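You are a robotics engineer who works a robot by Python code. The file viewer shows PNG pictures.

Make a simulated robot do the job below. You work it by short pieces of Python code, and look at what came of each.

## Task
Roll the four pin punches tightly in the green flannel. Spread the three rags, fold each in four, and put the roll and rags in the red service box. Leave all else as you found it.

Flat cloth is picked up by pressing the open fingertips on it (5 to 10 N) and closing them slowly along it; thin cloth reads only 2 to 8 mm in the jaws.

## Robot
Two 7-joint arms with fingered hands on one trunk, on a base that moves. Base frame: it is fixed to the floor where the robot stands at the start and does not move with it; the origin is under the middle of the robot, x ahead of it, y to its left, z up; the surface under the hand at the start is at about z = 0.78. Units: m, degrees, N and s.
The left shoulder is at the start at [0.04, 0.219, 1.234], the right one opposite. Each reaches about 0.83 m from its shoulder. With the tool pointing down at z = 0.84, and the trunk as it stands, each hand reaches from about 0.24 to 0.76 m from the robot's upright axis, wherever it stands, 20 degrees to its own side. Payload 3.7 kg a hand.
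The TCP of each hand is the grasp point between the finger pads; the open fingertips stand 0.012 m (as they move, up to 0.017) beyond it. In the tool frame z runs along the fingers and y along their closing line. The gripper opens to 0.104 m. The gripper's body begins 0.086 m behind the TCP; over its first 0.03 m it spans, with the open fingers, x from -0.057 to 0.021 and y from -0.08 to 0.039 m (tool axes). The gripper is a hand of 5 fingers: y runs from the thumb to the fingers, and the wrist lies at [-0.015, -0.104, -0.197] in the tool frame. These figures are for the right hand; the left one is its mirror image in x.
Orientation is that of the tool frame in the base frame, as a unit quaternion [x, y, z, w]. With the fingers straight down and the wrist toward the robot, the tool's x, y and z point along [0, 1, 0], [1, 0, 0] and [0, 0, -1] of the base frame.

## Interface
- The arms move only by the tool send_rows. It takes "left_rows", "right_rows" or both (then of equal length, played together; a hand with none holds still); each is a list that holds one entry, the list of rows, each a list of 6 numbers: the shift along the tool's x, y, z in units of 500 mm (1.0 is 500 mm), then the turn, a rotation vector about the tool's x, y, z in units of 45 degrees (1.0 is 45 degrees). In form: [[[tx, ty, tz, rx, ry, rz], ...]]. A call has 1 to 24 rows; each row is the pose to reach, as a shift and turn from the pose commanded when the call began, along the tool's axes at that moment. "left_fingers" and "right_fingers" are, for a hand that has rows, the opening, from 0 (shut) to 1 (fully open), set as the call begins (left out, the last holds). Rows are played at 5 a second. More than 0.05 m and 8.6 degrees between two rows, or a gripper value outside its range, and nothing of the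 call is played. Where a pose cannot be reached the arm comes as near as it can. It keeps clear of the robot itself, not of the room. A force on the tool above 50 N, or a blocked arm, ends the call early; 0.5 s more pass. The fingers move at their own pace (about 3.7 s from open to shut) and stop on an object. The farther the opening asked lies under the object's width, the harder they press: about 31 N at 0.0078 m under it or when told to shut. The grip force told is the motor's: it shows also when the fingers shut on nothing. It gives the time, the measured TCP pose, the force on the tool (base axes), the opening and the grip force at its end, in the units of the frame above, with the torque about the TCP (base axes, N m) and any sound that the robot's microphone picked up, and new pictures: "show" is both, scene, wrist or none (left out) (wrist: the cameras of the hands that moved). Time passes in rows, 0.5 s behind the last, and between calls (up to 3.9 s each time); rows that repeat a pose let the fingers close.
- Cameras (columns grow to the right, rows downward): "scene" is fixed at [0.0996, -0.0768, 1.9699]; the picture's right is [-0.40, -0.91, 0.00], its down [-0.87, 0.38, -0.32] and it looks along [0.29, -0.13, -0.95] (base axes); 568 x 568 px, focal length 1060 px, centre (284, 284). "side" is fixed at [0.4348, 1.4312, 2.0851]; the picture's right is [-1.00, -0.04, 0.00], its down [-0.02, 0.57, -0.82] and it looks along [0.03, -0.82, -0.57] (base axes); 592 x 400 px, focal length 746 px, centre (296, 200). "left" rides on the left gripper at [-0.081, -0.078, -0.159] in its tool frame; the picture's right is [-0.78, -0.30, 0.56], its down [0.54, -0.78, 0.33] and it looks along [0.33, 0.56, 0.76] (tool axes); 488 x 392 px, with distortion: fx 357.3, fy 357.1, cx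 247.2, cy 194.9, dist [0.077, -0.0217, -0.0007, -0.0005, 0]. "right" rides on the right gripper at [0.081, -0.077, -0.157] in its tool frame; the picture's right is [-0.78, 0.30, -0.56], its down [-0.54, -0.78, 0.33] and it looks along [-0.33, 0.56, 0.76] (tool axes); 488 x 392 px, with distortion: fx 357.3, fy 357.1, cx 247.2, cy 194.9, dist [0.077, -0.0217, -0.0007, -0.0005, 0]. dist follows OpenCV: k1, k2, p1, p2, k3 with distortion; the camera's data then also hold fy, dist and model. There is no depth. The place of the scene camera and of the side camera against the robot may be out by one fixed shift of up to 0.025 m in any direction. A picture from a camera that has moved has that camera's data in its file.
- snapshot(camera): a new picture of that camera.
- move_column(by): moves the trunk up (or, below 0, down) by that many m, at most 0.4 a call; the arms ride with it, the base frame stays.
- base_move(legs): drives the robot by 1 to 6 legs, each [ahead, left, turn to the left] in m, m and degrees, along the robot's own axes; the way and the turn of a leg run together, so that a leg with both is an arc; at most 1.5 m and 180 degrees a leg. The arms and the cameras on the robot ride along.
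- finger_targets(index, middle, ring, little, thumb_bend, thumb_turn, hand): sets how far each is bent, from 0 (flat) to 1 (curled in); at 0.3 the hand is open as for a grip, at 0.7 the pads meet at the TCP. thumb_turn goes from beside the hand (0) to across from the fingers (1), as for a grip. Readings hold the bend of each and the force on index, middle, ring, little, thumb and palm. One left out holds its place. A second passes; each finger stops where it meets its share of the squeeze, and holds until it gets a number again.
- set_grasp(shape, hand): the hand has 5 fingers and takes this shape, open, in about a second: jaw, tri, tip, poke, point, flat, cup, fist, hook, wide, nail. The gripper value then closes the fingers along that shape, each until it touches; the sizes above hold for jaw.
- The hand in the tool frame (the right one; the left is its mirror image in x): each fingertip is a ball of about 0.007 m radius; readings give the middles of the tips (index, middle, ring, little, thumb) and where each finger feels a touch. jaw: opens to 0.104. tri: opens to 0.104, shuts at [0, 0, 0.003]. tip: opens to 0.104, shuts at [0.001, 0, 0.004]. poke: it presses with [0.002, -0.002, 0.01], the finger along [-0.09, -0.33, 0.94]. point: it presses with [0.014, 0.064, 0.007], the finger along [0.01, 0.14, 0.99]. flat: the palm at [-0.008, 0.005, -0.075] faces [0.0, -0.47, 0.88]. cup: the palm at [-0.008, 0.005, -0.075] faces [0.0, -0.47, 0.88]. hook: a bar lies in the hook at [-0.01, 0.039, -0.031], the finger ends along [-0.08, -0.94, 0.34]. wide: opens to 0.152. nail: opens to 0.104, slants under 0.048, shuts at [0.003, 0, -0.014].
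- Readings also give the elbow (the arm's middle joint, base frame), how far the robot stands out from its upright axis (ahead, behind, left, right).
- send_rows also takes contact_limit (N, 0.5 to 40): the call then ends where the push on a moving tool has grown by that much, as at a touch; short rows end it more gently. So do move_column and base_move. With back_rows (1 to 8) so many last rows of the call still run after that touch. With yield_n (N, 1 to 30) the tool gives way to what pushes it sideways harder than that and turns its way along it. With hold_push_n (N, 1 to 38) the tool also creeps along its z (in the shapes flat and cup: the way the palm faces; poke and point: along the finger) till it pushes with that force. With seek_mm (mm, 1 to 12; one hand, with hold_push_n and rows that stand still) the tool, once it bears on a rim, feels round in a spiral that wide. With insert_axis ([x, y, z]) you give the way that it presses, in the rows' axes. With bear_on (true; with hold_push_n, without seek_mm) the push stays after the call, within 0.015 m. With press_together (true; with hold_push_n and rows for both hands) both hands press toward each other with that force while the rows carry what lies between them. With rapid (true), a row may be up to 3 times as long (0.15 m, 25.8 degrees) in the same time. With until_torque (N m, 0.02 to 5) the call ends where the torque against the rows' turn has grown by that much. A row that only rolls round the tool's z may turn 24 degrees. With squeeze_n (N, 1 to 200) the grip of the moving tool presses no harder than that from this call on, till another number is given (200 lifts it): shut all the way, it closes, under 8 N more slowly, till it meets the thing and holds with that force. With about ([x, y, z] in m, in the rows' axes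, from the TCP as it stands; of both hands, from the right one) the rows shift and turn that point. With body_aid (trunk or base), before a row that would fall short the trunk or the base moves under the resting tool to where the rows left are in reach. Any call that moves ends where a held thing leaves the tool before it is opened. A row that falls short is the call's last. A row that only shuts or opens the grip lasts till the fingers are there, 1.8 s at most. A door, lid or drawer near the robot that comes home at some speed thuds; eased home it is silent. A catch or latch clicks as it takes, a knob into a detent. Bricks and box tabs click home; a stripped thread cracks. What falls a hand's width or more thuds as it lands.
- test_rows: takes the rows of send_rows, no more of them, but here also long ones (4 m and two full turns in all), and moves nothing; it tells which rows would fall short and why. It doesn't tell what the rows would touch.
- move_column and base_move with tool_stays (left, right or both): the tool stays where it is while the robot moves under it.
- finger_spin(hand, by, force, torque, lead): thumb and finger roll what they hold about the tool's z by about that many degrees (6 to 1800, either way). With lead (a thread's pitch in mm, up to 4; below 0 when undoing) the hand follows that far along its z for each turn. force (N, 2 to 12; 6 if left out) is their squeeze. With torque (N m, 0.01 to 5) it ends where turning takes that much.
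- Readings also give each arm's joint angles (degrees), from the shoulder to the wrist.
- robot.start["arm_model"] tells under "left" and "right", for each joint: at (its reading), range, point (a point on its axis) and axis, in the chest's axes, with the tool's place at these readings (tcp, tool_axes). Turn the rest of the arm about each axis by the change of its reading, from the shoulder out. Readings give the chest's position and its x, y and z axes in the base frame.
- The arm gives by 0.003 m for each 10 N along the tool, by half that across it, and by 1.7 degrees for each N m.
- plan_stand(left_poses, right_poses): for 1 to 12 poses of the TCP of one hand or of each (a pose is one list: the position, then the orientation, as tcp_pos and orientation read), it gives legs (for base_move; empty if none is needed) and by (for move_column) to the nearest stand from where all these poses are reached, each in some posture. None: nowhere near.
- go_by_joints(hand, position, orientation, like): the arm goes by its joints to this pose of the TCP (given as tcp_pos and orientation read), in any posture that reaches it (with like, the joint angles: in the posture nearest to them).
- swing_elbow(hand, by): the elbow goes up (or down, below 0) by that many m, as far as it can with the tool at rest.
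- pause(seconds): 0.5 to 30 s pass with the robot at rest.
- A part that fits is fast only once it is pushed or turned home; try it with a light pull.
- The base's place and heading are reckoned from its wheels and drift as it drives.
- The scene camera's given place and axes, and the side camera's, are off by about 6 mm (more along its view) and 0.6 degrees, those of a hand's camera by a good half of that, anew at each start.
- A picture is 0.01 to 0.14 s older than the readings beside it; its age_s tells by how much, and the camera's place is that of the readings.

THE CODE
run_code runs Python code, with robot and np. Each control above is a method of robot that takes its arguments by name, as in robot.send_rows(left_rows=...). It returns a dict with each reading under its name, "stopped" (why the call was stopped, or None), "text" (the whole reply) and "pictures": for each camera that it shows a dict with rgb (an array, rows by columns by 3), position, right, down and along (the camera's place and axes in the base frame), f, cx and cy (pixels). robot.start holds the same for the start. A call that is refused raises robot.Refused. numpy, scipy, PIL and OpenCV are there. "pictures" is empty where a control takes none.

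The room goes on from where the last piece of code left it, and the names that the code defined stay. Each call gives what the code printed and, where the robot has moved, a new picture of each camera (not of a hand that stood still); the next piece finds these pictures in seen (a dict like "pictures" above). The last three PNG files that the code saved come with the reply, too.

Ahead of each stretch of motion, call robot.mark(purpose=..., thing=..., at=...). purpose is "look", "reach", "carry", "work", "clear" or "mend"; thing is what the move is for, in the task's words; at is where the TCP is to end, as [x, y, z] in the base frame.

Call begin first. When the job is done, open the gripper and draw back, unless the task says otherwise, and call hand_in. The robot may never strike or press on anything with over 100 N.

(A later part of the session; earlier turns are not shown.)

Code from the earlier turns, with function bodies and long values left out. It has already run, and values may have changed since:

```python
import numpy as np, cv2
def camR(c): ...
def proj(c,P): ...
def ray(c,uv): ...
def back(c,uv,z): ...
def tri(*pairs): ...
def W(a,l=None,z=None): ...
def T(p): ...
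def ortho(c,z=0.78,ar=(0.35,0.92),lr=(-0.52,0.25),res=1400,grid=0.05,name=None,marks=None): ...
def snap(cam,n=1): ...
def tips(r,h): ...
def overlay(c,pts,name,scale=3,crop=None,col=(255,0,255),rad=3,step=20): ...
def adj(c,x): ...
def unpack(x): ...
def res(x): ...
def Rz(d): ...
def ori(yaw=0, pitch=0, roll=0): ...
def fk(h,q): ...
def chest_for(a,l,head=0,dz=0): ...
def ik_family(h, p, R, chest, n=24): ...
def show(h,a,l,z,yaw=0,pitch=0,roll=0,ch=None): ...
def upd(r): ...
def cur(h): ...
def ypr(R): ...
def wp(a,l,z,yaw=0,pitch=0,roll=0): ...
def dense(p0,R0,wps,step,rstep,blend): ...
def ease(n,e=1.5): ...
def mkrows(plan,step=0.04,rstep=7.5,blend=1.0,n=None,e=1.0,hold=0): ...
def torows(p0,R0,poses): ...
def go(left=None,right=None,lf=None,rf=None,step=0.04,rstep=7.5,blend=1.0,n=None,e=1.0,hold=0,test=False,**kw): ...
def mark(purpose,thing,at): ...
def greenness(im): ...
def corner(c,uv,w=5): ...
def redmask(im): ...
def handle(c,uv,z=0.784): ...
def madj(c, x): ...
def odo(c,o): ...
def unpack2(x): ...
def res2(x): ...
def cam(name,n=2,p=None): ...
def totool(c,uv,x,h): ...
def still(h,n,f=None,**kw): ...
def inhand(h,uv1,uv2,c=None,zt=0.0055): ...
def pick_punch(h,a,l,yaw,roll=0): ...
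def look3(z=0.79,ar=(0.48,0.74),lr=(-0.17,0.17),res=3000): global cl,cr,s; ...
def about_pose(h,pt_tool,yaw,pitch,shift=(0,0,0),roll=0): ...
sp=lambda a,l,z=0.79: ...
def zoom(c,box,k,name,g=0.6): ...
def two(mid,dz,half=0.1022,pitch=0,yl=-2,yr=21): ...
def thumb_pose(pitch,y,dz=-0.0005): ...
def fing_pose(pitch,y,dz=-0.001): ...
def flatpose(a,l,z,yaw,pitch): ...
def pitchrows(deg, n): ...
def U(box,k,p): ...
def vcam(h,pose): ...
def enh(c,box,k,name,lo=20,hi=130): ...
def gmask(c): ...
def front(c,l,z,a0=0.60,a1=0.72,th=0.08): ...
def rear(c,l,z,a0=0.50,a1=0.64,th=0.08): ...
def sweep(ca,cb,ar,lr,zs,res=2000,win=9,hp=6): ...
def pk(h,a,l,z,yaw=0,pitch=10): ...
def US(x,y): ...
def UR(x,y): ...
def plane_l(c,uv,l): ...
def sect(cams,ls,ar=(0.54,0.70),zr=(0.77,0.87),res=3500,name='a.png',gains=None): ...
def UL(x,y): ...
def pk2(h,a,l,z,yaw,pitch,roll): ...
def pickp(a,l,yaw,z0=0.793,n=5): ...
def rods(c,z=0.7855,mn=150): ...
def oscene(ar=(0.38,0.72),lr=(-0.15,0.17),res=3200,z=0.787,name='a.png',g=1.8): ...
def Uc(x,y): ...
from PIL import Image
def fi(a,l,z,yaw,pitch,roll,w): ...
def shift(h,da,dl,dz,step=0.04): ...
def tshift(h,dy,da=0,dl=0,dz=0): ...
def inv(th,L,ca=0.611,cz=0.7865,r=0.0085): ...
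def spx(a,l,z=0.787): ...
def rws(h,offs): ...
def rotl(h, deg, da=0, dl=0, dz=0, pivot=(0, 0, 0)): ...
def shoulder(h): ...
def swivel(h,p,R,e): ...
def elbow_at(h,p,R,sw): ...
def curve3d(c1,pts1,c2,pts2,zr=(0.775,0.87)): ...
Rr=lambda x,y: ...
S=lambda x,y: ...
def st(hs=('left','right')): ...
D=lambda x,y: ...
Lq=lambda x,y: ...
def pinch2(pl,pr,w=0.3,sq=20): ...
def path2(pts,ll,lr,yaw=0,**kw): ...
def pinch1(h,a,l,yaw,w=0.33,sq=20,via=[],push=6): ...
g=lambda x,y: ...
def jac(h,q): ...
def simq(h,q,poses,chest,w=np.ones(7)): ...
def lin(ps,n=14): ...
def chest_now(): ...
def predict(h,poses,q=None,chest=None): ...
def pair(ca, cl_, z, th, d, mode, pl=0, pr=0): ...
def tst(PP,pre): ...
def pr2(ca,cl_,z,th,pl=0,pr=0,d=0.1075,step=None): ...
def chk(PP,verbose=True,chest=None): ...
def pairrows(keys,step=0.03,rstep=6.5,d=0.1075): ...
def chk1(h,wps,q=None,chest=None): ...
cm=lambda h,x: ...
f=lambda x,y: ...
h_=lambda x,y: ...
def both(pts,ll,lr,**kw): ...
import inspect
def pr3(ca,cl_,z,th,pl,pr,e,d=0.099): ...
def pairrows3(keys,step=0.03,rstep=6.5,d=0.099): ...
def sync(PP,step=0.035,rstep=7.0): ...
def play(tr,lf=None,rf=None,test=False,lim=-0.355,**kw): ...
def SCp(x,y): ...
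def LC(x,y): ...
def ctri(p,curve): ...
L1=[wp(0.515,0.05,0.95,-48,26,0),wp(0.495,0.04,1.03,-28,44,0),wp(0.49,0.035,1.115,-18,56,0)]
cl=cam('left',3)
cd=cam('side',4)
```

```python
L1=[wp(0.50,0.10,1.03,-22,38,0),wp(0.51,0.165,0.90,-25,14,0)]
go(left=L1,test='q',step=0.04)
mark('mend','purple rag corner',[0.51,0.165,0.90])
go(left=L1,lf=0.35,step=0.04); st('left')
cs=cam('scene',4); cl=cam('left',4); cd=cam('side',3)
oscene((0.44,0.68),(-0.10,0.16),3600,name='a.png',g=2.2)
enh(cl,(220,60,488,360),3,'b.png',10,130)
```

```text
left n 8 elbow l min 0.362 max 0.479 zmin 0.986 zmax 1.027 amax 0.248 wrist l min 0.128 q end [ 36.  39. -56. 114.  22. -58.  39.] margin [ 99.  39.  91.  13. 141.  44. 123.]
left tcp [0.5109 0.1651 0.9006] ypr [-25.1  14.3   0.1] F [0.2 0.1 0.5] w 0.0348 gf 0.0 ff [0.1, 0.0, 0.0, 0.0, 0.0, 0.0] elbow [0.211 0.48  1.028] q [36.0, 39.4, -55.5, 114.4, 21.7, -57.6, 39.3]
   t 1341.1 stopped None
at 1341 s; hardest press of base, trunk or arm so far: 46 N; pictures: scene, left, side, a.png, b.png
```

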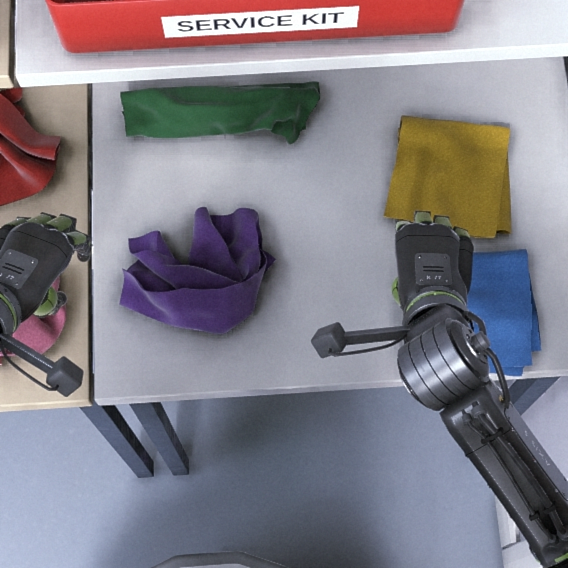

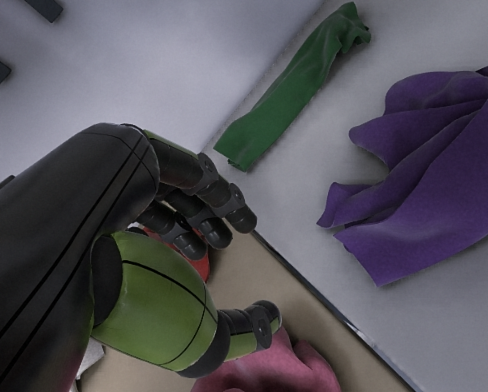

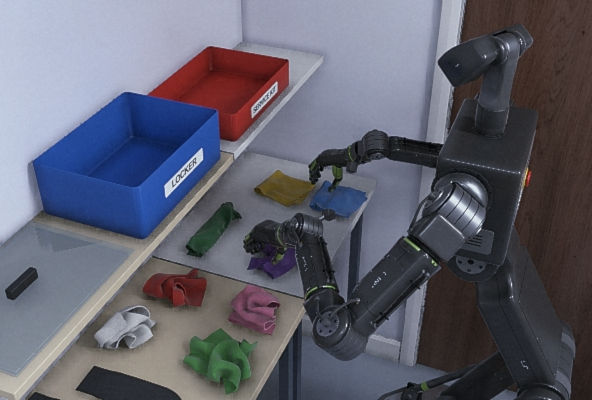

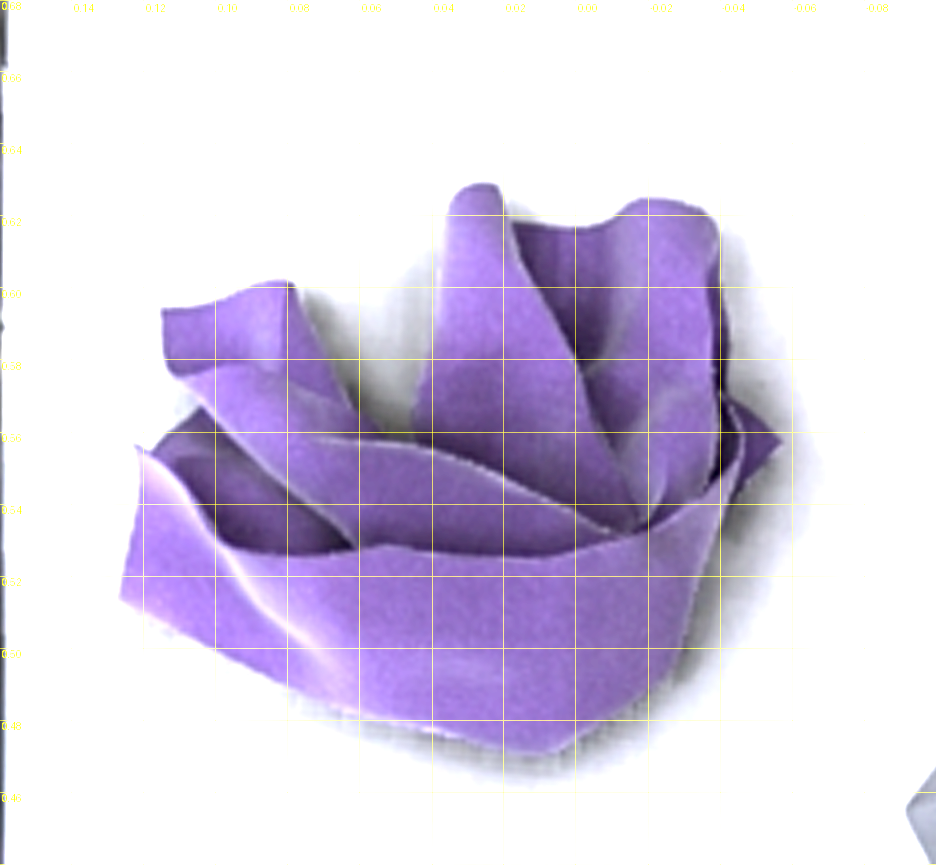

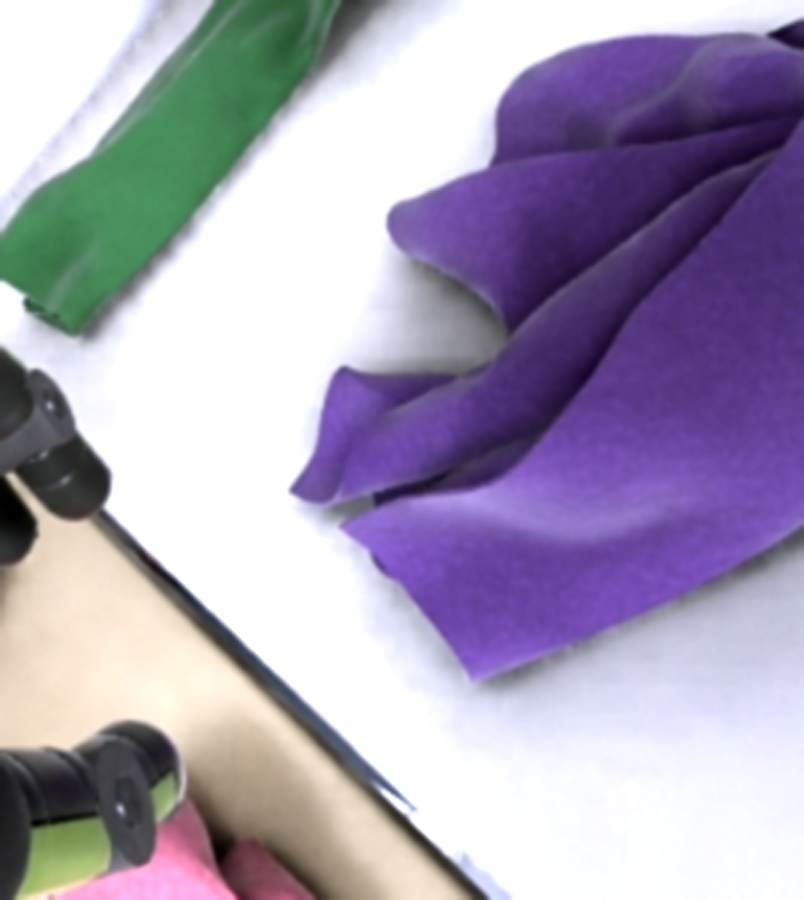

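```python
cs=cam('scene',6); cl=cam('left',5)
enh(cs,(110,220,200,325),10,'a.png',10,130)
enh(cl,(305,165,415,295),8,'b.png',10,110)
```

```text
at 1341 s; hardest press of base, trunk or arm so far: 46 N; pictures: a.png, b.png
```

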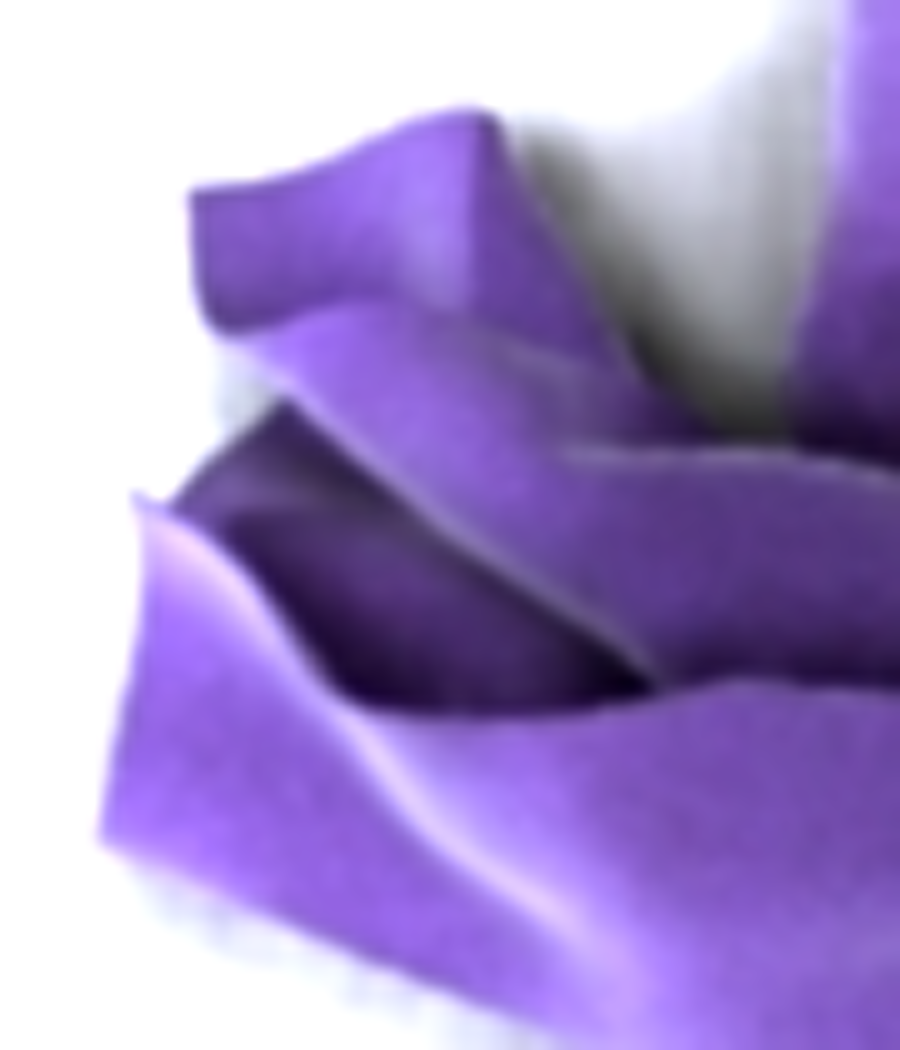

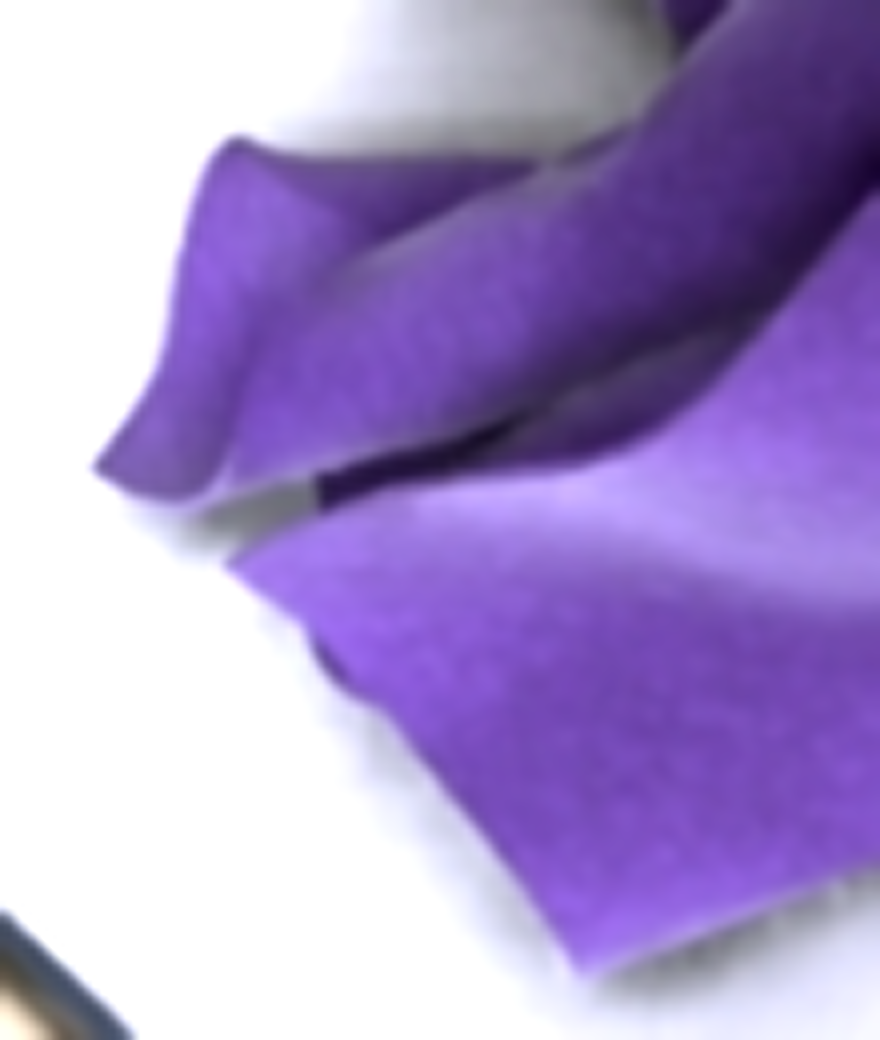

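```python
def SCp(x,y): return (110+x/10-0.45,220+y/10-0.45)
def LC(x,y): return (305+x/8-0.44,165+y/8-0.44)
for n,a,b in [('Etip',SCp(190,190),LC(95,467)),('A',SCp(133,493),LC(227,565)),('Ehump',SCp(480,108),LC(237,137)),('Afold',SCp(100,838),LC(582,972))]:
    r=tri((cs,a),(cl,b)); print(n,T(r[0]).round(3),np.round(r[1],4))
topA=[(227,565),(330,510),(420,483),(560,468),(660,430),(760,320),(878,190)]
for p in [(230,560),(290,640),(345,700),(450,715),(650,692)]: print('A top',p,ctri(p,topA))
e2=[(95,467),(170,498),(230,490),(330,470),(480,425),(620,370)]
for p in [(215,325),(290,395),(450,540),(600,640)]: print('E near',p,ctri(p,e2))
```

```text
Etip [0.596 0.116 0.782] [0.0005 0.0005]
A [0.546 0.119 0.816] [0.0006 0.0006]
Ehump [0.598 0.079 0.797] [0.0002 0.0002]
Afold [0.516 0.128 0.78 ] [0.0002 0.0002]
A top (230, 560) (array([0.535, 0.107, 0.82 ]), 0.0001)
A top (290, 640) (array([0.524, 0.1  , 0.823]), 0.0)
A top (345, 700) (array([0.516, 0.093, 0.826]), 0.0)
A top (450, 715) (array([0.512, 0.081, 0.828]), 0.0001)
A top (650, 692) (array([0.519, 0.061, 0.815]), 0.0013)
E near (215, 325) (array([0.576, 0.112, 0.789]), 0.0001)
E near (290, 395) (array([0.567, 0.104, 0.788]), 0.0)
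E near (450, 540) (array([0.545, 0.084, 0.796]), 0.0002)
E near (600, 640) (array([0.54 , 0.074, 0.789]), 0.0083)
at 1341 s; hardest press of base, trunk or arm so far: 46 N; pictures: none, as the robot has not moved
```

```python
L1=[wp(0.513,0.125,0.865,-52,4,0),wp(0.514,0.108,0.845,-58,0,0),wp(0.514,0.107,0.811,-58,0,0)+(0.012,)]
go(left=L1,test='q',step=0.025)
mark('reach','purple rag corner',[0.514,0.107,0.811])
go(left=L1,lf=0.38,step=0.025); st('left')
cl=cam('left',4); enh(cl,(170,170,350,370),5,'a.png',10,120)
cs=cam('scene',3)
```

```text
left n 9 elbow l min 0.423 max 0.479 zmin 1.031 zmax 1.059 amax 0.283 wrist l min 0.204 q end [ 50.  27. -72.  85.  60. -48.  -8.] margin [104.  50.  75.  32. 103.  59. 137.]
left tcp [0.5144 0.1064 0.8109] ypr [-57.6  -0.1  -0.2] F [ 0.  -0.1  0.8] w 0.0364 gf 0.0 ff [0.1, 0.0, 0.1, 0.0, 0.1, 0.0] elbow [0.278 0.423 1.044] q [49.3, 27.6, -70.3, 85.3, 59.6, -48.8, -7.6]
   t 1344.0 stopped None
at 1344 s; hardest press of base, trunk or arm so far: 46 N; pictures: scene, left, side, a.png
```

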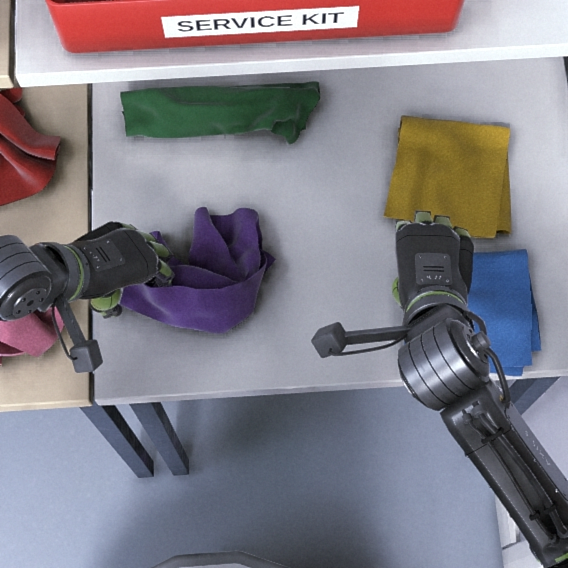

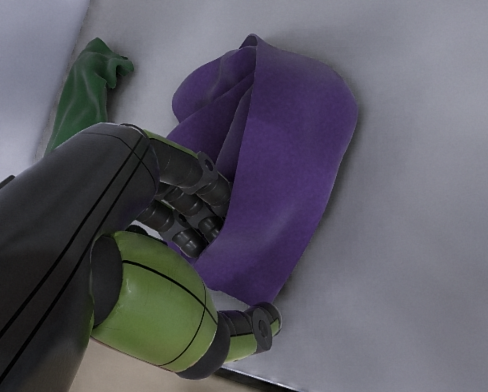

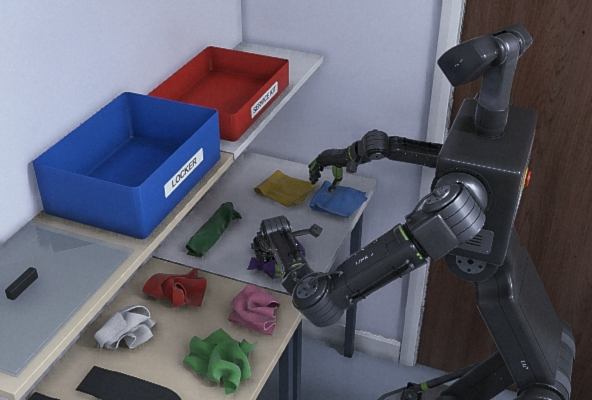

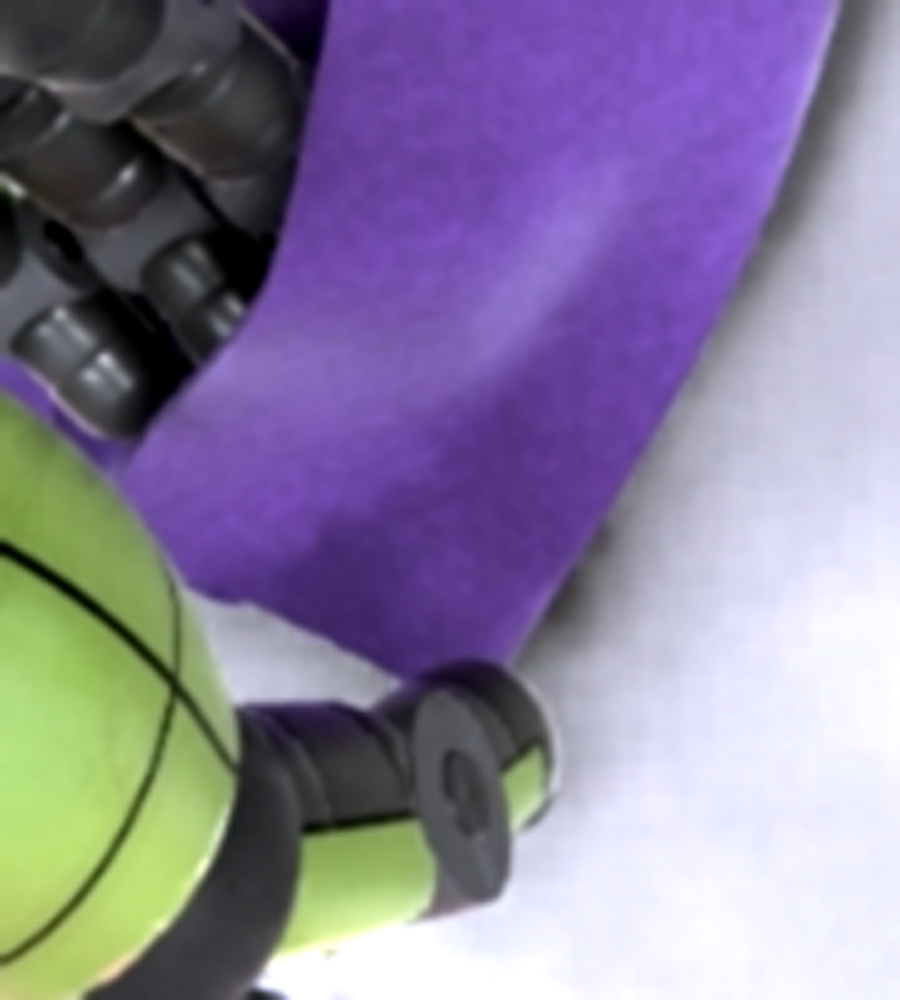

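```python
still('left',8,0.0,squeeze_n=20); st('left')
cl=cam('left',3); enh(cl,(170,170,350,370),5,'a.png',10,120)
mark('work','purple rag',[0.49,0.04,1.12])
L1=[wp(0.514,0.10,0.85,-55,5,0)+(0.018,),wp(0.512,0.075,0.92,-45,20,0)]
go(left=L1,step=0.025); st('left')
cl=cam('left',3); enh(cl,(170,170,350,370),5,'b.png',10,120)
```

```text
left tcp [0.5144 0.1065 0.8109] ypr [-57.6  -0.   -0.2] F [-0.1 -0.3  0.8] w 0.0 gf 20.0 ff [0.0, 0.0, 0.0, 0.1, 0.0, 0.1] elbow [0.278 0.423 1.044] q [49.3, 27.6, -70.3, 85.3, 59.6, -48.8, -7.7]
   t 1347.3 stopped None
left tcp [0.5117 0.0756 0.9204] ypr [-45.1  19.8   0. ] F [0.1 0.5 0.1] w 0.0 gf 20.2 ff [0.1, 0.0, 0.1, 0.0, 0.1, 0.1] elbow [0.245 0.447 1.028] q [41.9, 32.3, -59.6, 108.0, 34.9, -46.4, 20.5]
   t 1349.3 stopped None
at 1349 s; hardest press of base, trunk or arm so far: 46 N; pictures: scene, left, side, a.png, b.png
```

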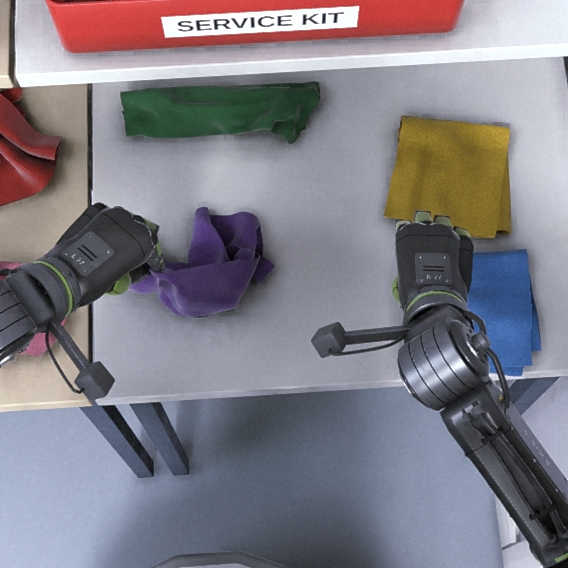

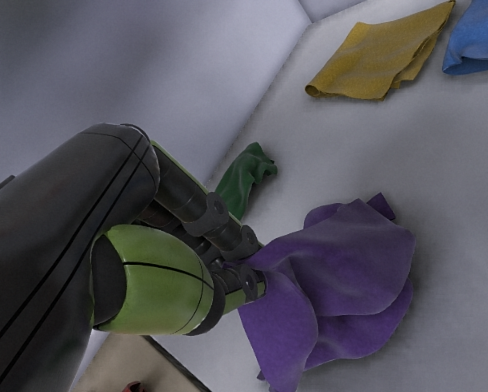

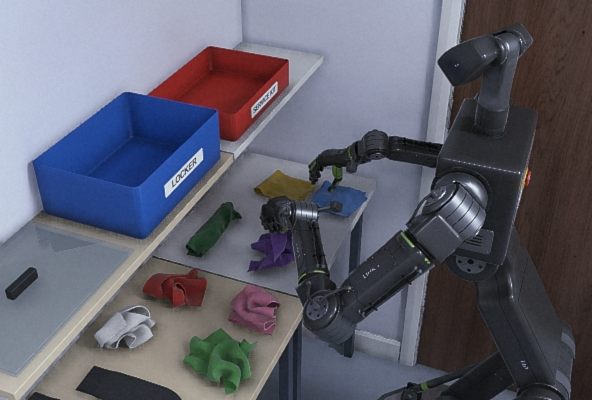

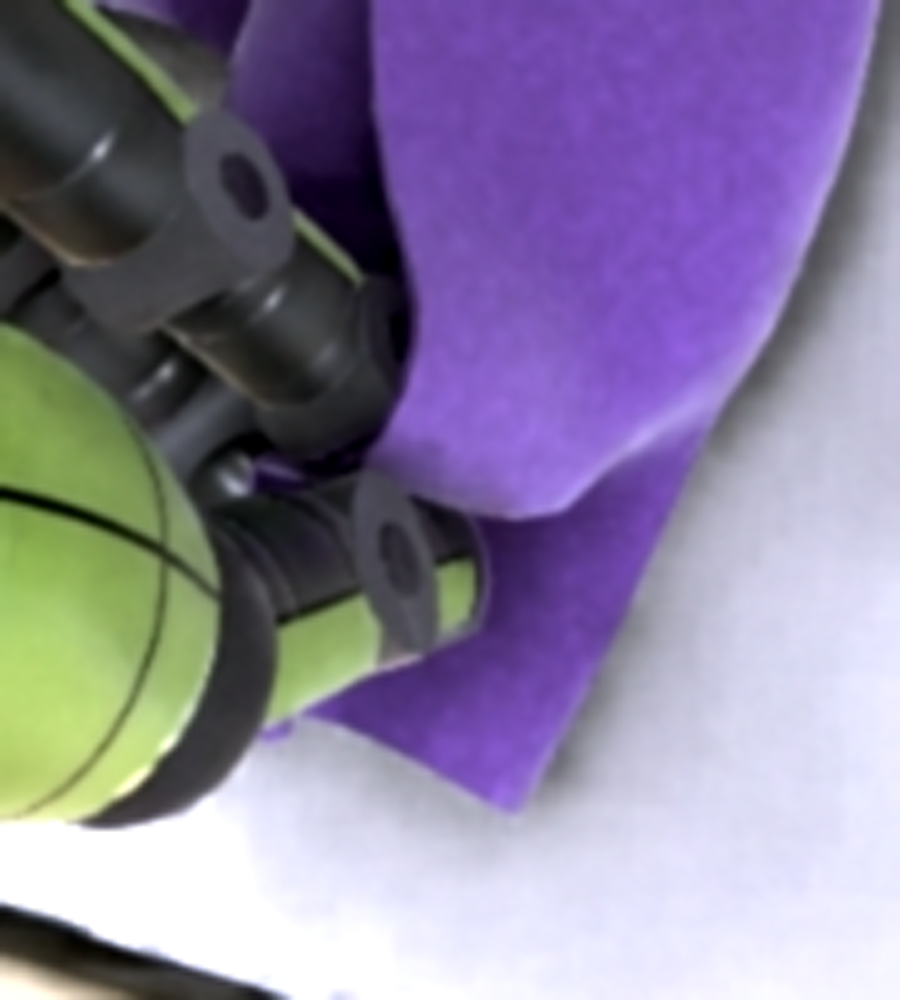

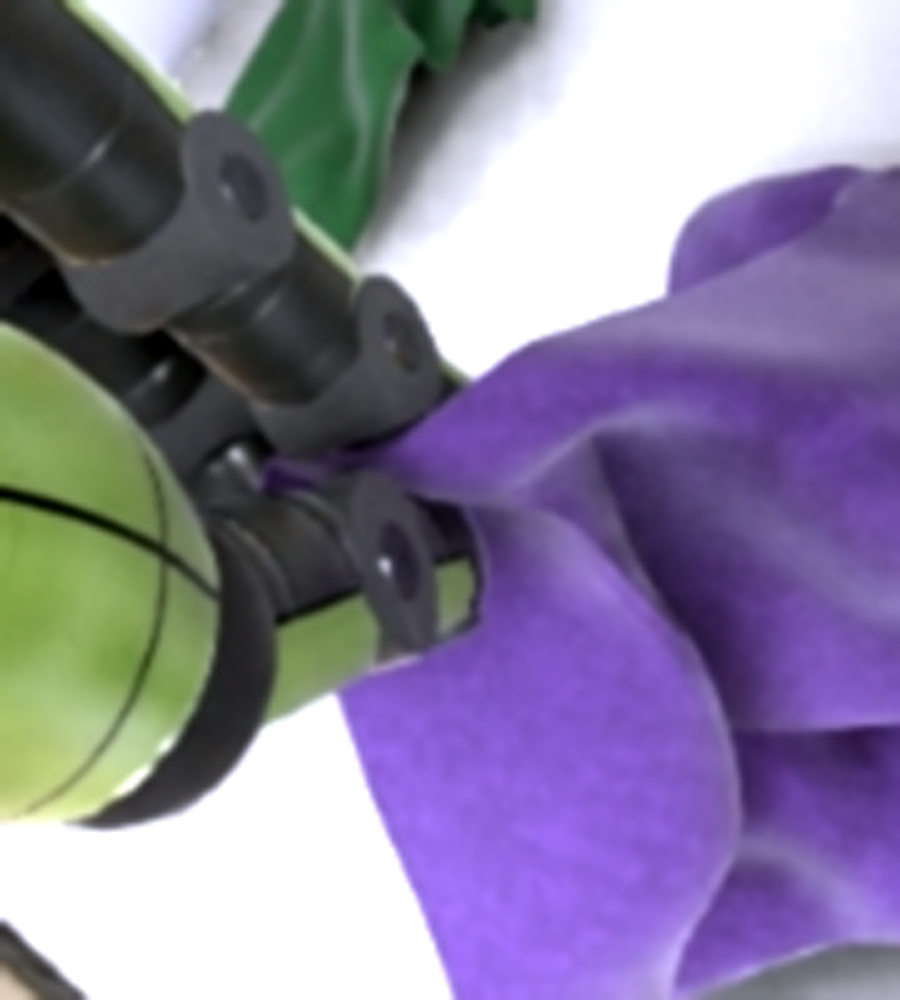

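```python
L1=[wp(0.505,0.05,1.02,-28,40,0),wp(0.50,0.035,1.125,-18,55,0)]
go(left=L1,test='q',step=0.028)
go(left=L1,step=0.028); st('left')
cs=cam('scene',3); cl=cam('left',3); cr=cam('right',3); cd=cam('side',4)
enh(cd,(230,130,370,300),6,'a.png',10,150)
enh(cs,(100,150,300,380),4,'b.png',10,150)
```

```text
left n 9 elbow l min 0.328 max 0.444 zmin 0.960 zmax 1.021 amax 0.241 wrist l min 0.118 q end [ 30.   9. -51. 128. -26. -65.  41.] margin [ 95.  32.  89.  16. 134.  50. 131.]
left tcp [0.4993 0.0348 1.125 ] ypr [-18.1  55.   -0.3] F [ 0.4  1.  -0.6] w 0.0 gf 20.0 ff [0.0, 0.0, 0.0, 0.0, 0.1, 0.1] elbow [0.22  0.326 0.958] q [29.0, 9.0, -49.7, 128.9, -25.5, -64.8, 40.5]
   t 1351.8 stopped None
at 1354 s; hardest press of base, trunk or arm so far: 46 N; pictures: scene, left, side, a.png, b.png
```

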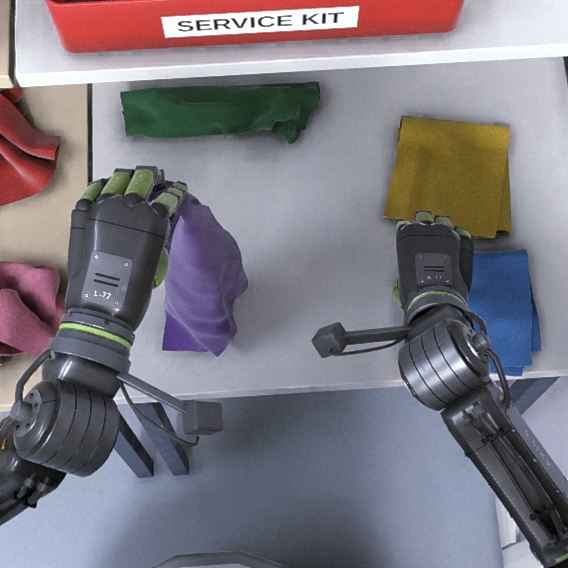

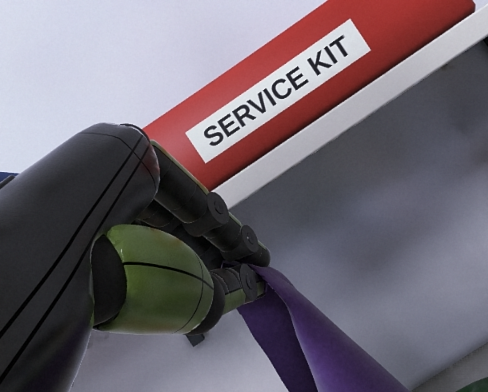

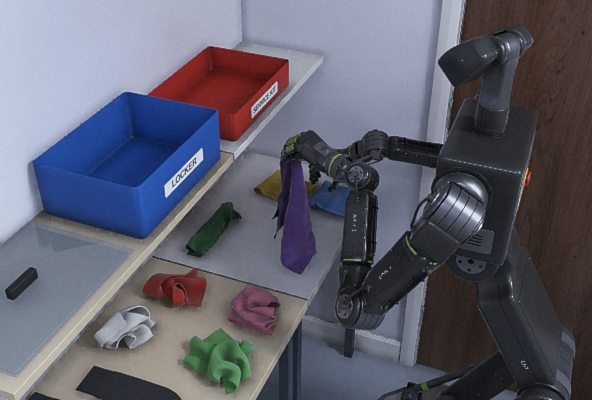

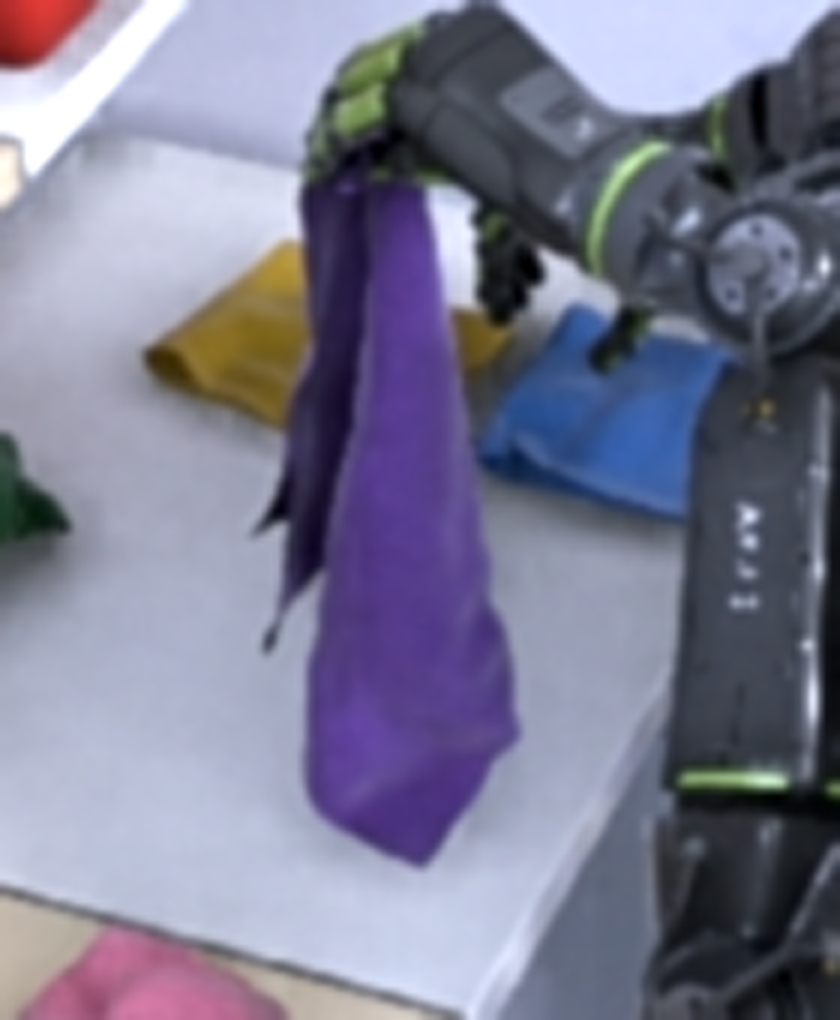

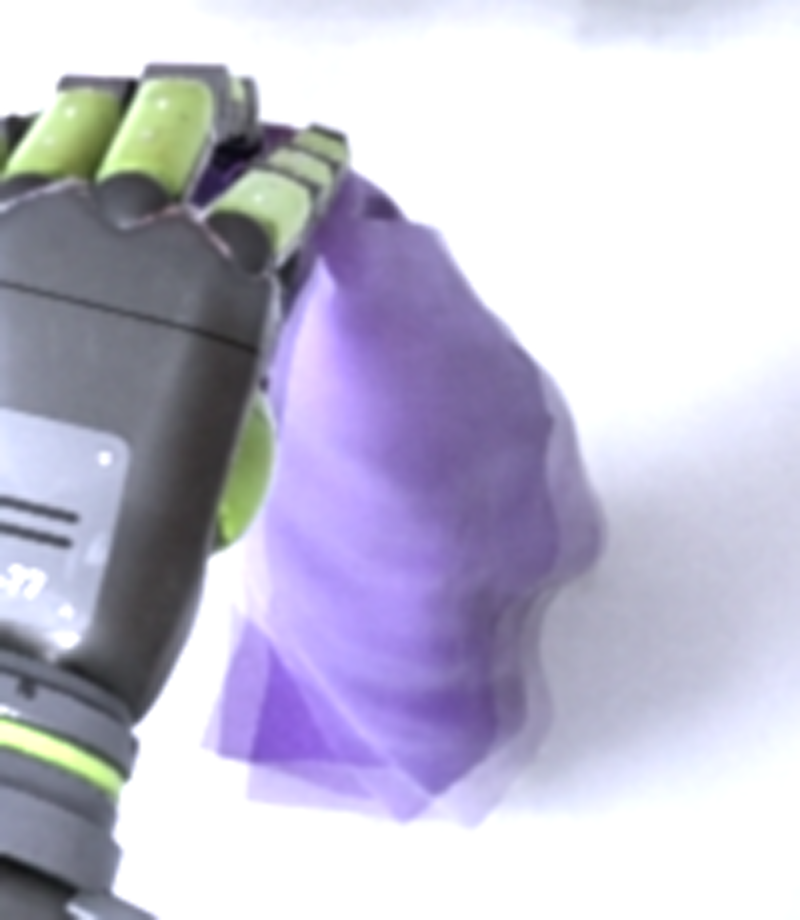

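```python
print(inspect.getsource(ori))
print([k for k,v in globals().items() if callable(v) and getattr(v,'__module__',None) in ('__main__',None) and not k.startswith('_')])
cs=cam('scene',3); cd=cam('side',4)
enh(cd,(250,140,340,290),7,'a.png',10,150)
enh(cs,(140,160,270,380),4,'b.png',10,150)
```

```text
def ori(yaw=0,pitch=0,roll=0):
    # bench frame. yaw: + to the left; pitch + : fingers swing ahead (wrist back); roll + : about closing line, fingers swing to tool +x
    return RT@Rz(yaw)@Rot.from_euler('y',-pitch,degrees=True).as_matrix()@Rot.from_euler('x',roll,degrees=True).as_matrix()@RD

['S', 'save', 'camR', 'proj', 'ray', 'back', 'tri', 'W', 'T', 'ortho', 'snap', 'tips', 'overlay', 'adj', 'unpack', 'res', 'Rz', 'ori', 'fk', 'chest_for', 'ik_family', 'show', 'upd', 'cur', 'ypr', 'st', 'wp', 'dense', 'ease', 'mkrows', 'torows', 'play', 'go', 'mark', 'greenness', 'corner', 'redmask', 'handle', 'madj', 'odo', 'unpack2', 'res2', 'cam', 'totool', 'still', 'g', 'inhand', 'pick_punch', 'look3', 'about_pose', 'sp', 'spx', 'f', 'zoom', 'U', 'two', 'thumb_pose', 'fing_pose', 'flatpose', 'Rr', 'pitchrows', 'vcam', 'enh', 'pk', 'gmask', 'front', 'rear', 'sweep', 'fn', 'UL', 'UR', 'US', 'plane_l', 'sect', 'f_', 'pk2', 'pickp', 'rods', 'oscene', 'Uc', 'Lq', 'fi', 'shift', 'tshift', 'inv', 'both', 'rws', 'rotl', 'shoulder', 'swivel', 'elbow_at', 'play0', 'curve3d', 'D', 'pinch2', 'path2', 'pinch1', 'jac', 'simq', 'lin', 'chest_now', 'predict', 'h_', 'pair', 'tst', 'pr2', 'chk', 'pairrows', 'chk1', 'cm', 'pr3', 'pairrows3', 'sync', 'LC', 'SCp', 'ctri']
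at 1354 s; hardest press of base, trunk or arm so far: 46 N; pictures: a.png, b.png
```

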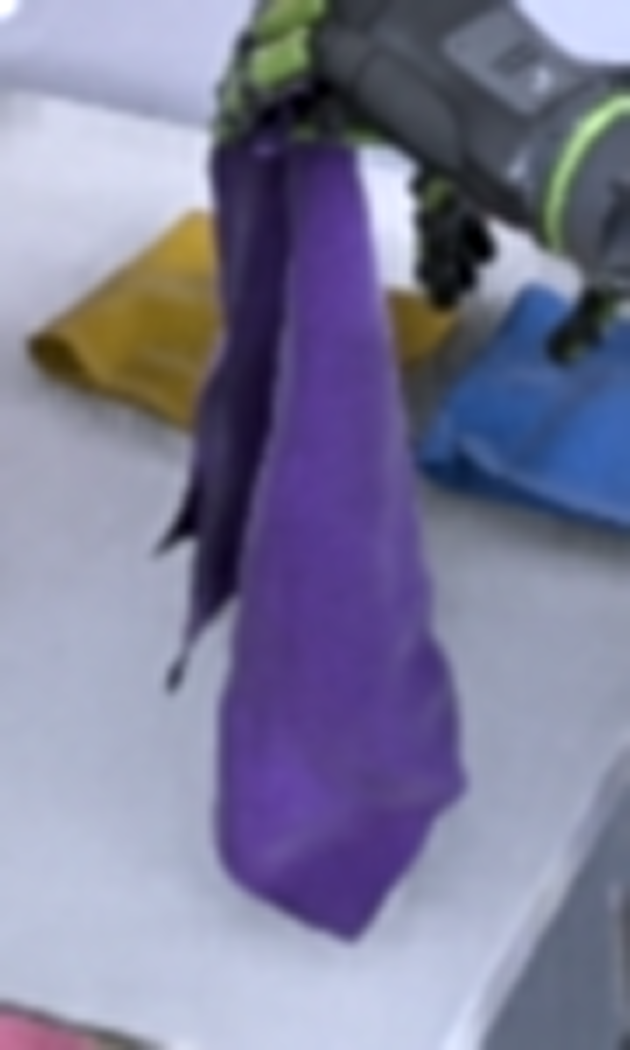

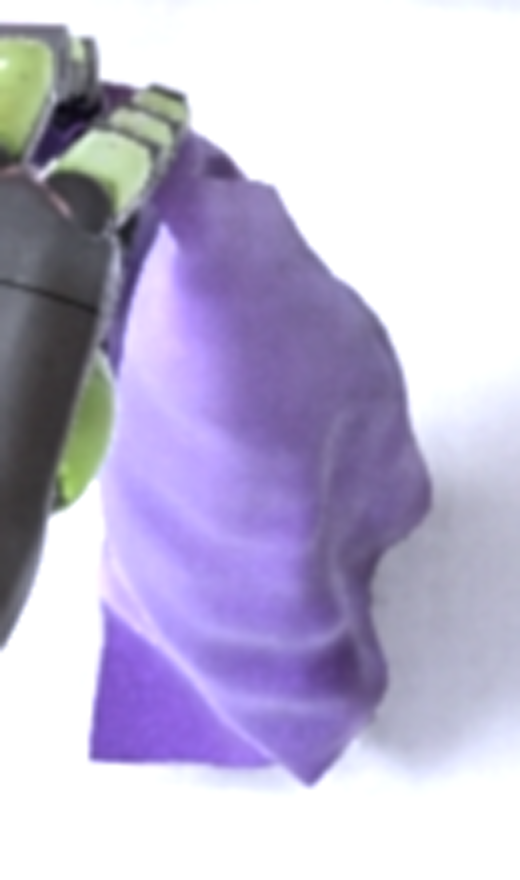

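```python
L1=[wp(0.50,0.04,1.155,-45,55,0),wp(0.50,0.045,1.16,-75,52,0)]
chk1('left',L1)
for R1 in ([wp(0.47,-0.15,0.90,-15,10,35),wp(0.44,-0.10,0.92,-25,0,75),wp(0.48,-0.01,0.92,-25,0,75)],[wp(0.47,-0.15,0.90,-20,10,35),wp(0.42,-0.08,0.92,-45,0,75),wp(0.48,-0.01,0.92,-45,0,75)]):
    chk1('right',R1);print()
```

```text
left [0.5   0.04  1.155] [ 43.  30. -46. 126.  19. -39.  36.] elbow [0.256 0.439 1.032] min l 0.326 wrist [0.354 0.207 1.183] mg 14.0
left [0.5   0.045 1.16 ] [ 108.   40. -120.  105.   57.   26.   39.] elbow [0.295 0.485 1.299] min l 0.439 wrist [0.458 0.261 1.199] mg 18.0
right [ 0.47 -0.15  0.9 ] [ -9.  38.  -5. 122.  31. -47.  51.] elbow [ 0.045 -0.345  0.979] min l -0.346 wrist [ 0.313 -0.238  1.032] mg 22.0
right [ 0.44 -0.1   0.92] [-22.  34.  -6. 118.  57. -13.  52.] elbow [-0.014 -0.327  0.976] min l -0.345 wrist [ 0.263 -0.232  0.956] mg 22.0
right [ 0.48 -0.01  0.92] [-11.  12. -10. 115.  38. -26.  53.] elbow [ 0.021 -0.213  0.919] min l -0.327 wrist [ 0.303 -0.142  0.956] mg 26.0

right [ 0.47 -0.15  0.9 ] [-10.  34.  -4. 124.  23. -50.  55.] elbow [ 0.039 -0.326  0.965] min l -0.341 wrist [ 0.305 -0.224  1.032] mg 20.0
right [ 0.42 -0.08  0.92] [-31.   1.  -1. 127.  14. -18.  67.] elbow [-0.084 -0.157  0.946] min l -0.326 wrist [ 0.209 -0.144  0.956] mg 16.0
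right [ 0.48 -0.01  0.92] [-20. -13.  -6. 118.   4. -22.  63.] elbow [-0.023 -0.079  0.93 ] min l -0.157 wrist [ 0.269 -0.074  0.956] mg 10.0
at 1354 s; hardest press of base, trunk or arm so far: 46 N; pictures: none, as the robot has not moved
```

```python
for L1 in ([wp(0.50,0.04,1.145,-40,46,0),wp(0.50,0.045,1.15,-68,34,0)],[wp(0.50,0.04,1.145,-40,46,0),wp(0.51,0.03,1.15,-70,30,0)]):
    chk1('left',L1);print()
R1=[wp(0.485,-0.145,0.895,-15,8,25),wp(0.46,-0.105,0.915,-22,2,55),wp(0.45,-0.09,0.92,-22,0,72),wp(0.48,-0.01,0.92,-22,0,75)]
chk1('right',R1)
```

```text
left [0.5   0.04  1.145] [ 44.  23. -43. 127.  21. -57.  32.] elbow [0.27  0.406 1.025] min l 0.326 wrist [0.345 0.189 1.207] mg 14.0
left [0.5   0.045 1.15 ] [ 63.  33. -49. 108.  81. -49.  -7.] elbow [0.304 0.452 1.114] min l 0.406 wrist [0.44  0.233 1.255] mg 17.0

left [0.5   0.04  1.145] [ 44.  23. -43. 127.  21. -57.  32.] elbow [0.27  0.406 1.025] min l 0.326 wrist [0.345 0.189 1.207] mg 14.0
left [0.51 0.03 1.15] [ 66.  28. -50. 102.  83. -54.  -9.] elbow [0.322 0.428 1.125] min l 0.406 wrist [0.459 0.213 1.269] mg 17.0

right [ 0.485 -0.145  0.895] [ -0.  35. -10. 122.  22. -62.  51.] elbow [ 0.083 -0.326  0.965] min l -0.341 wrist [ 0.337 -0.206  1.051] mg 22.0
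right [ 0.46  -0.105  0.915] [-13.  29.  -2. 123.  38. -41.  56.] elbow [ 0.02  -0.303  0.953] min l -0.326 wrist [ 0.296 -0.222  1.012] mg 21.0
right [ 0.45 -0.09  0.92] [-18.  33.  -6. 118.  57. -20.  50.] elbow [ 0.002 -0.32   0.967] min l -0.320 wrist [ 0.281 -0.229  0.967] mg 21.0
right [ 0.48 -0.01  0.92] [-10.  16. -11. 114.  44. -26.  51.] elbow [ 0.031 -0.234  0.923] min l -0.320 wrist [ 0.31  -0.151  0.956] mg 26.0
at 1354 s; hardest press of base, trunk or arm so far: 46 N; pictures: none, as the robot has not moved
```

```python
L1=[wp(0.50,0.04,1.145,-40,46,0),wp(0.505,0.04,1.15,-68,33,0)]
R1=[wp(0.485,-0.15,0.895,-15,8,25),wp(0.46,-0.115,0.915,-22,2,55),wp(0.45,-0.10,0.92,-22,0,70)]
go(left=L1,right=R1,test='q',step=0.03,rstep=6)
mark('reach','purple rag second corner',[0.45,-0.10,0.92])
go(left=L1,right=R1,rf=0.45,step=0.03,rstep=6); st()
cs=cam('scene',1); cs=cam('scene',3); cr=cam('right',3); cd=cam('side',4)
enh(cd,(250,130,350,290),6,'a.png',10,150)
enh(cs,(140,160,340,380),4,'b.png',10,150)
Image.fromarray(cv2.resize(cr['rgb'],None,fx=2,fy=2,interpolation=cv2.INTER_CUBIC)).save('c.png')
```

```text
left n 14 elbow l min 0.333 max 0.448 zmin 0.962 zmax 1.117 amax 0.309 wrist l min 0.126 q end [ 64.  31. -50. 107.  81. -50.  -7.] margin [ 96.  33.  97.  14.  83.  51. 132.]
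right n 14 elbow l min -0.341 max -0.312 zmin 0.959 zmax 0.979 amax 0.107 wrist l min -0.237 q end [-18.  33.  -4. 118.  57. -23.  49.] margin [ 48.  54. 129.  21. 107.  48. 117.]
left tcp [0.5059 0.0404 1.151 ] ypr [-68.   32.9   0.2] F [0.1 0.7 0.3] w 0.0 gf 20.3 ff [0.1, 0.1, 0.0, 0.0, 0.0, 0.0] elbow [0.309 0.449 1.124] q [65.4, 32.2, -51.1, 107.1, 81.5, -49.2, -5.8]
right tcp [ 0.4498 -0.1     0.919 ] ypr [-22.    0.1  70. ] F [ 0.4 -0.   0.9] w 0.0439 gf 0.2 ff [0.0, 0.0, 0.1, 0.1, 0.1, 0.0] elbow [-0.001 -0.319  0.967] q [-18.7, 32.5, -3.1, 118.8, 57.2, -23.0, 48.6]
   t 1358.7 stopped None
at 1360 s; hardest press of base, trunk or arm so far: 46 N; pictures: scene, right, left, side, a.png, b.png, c.png
```

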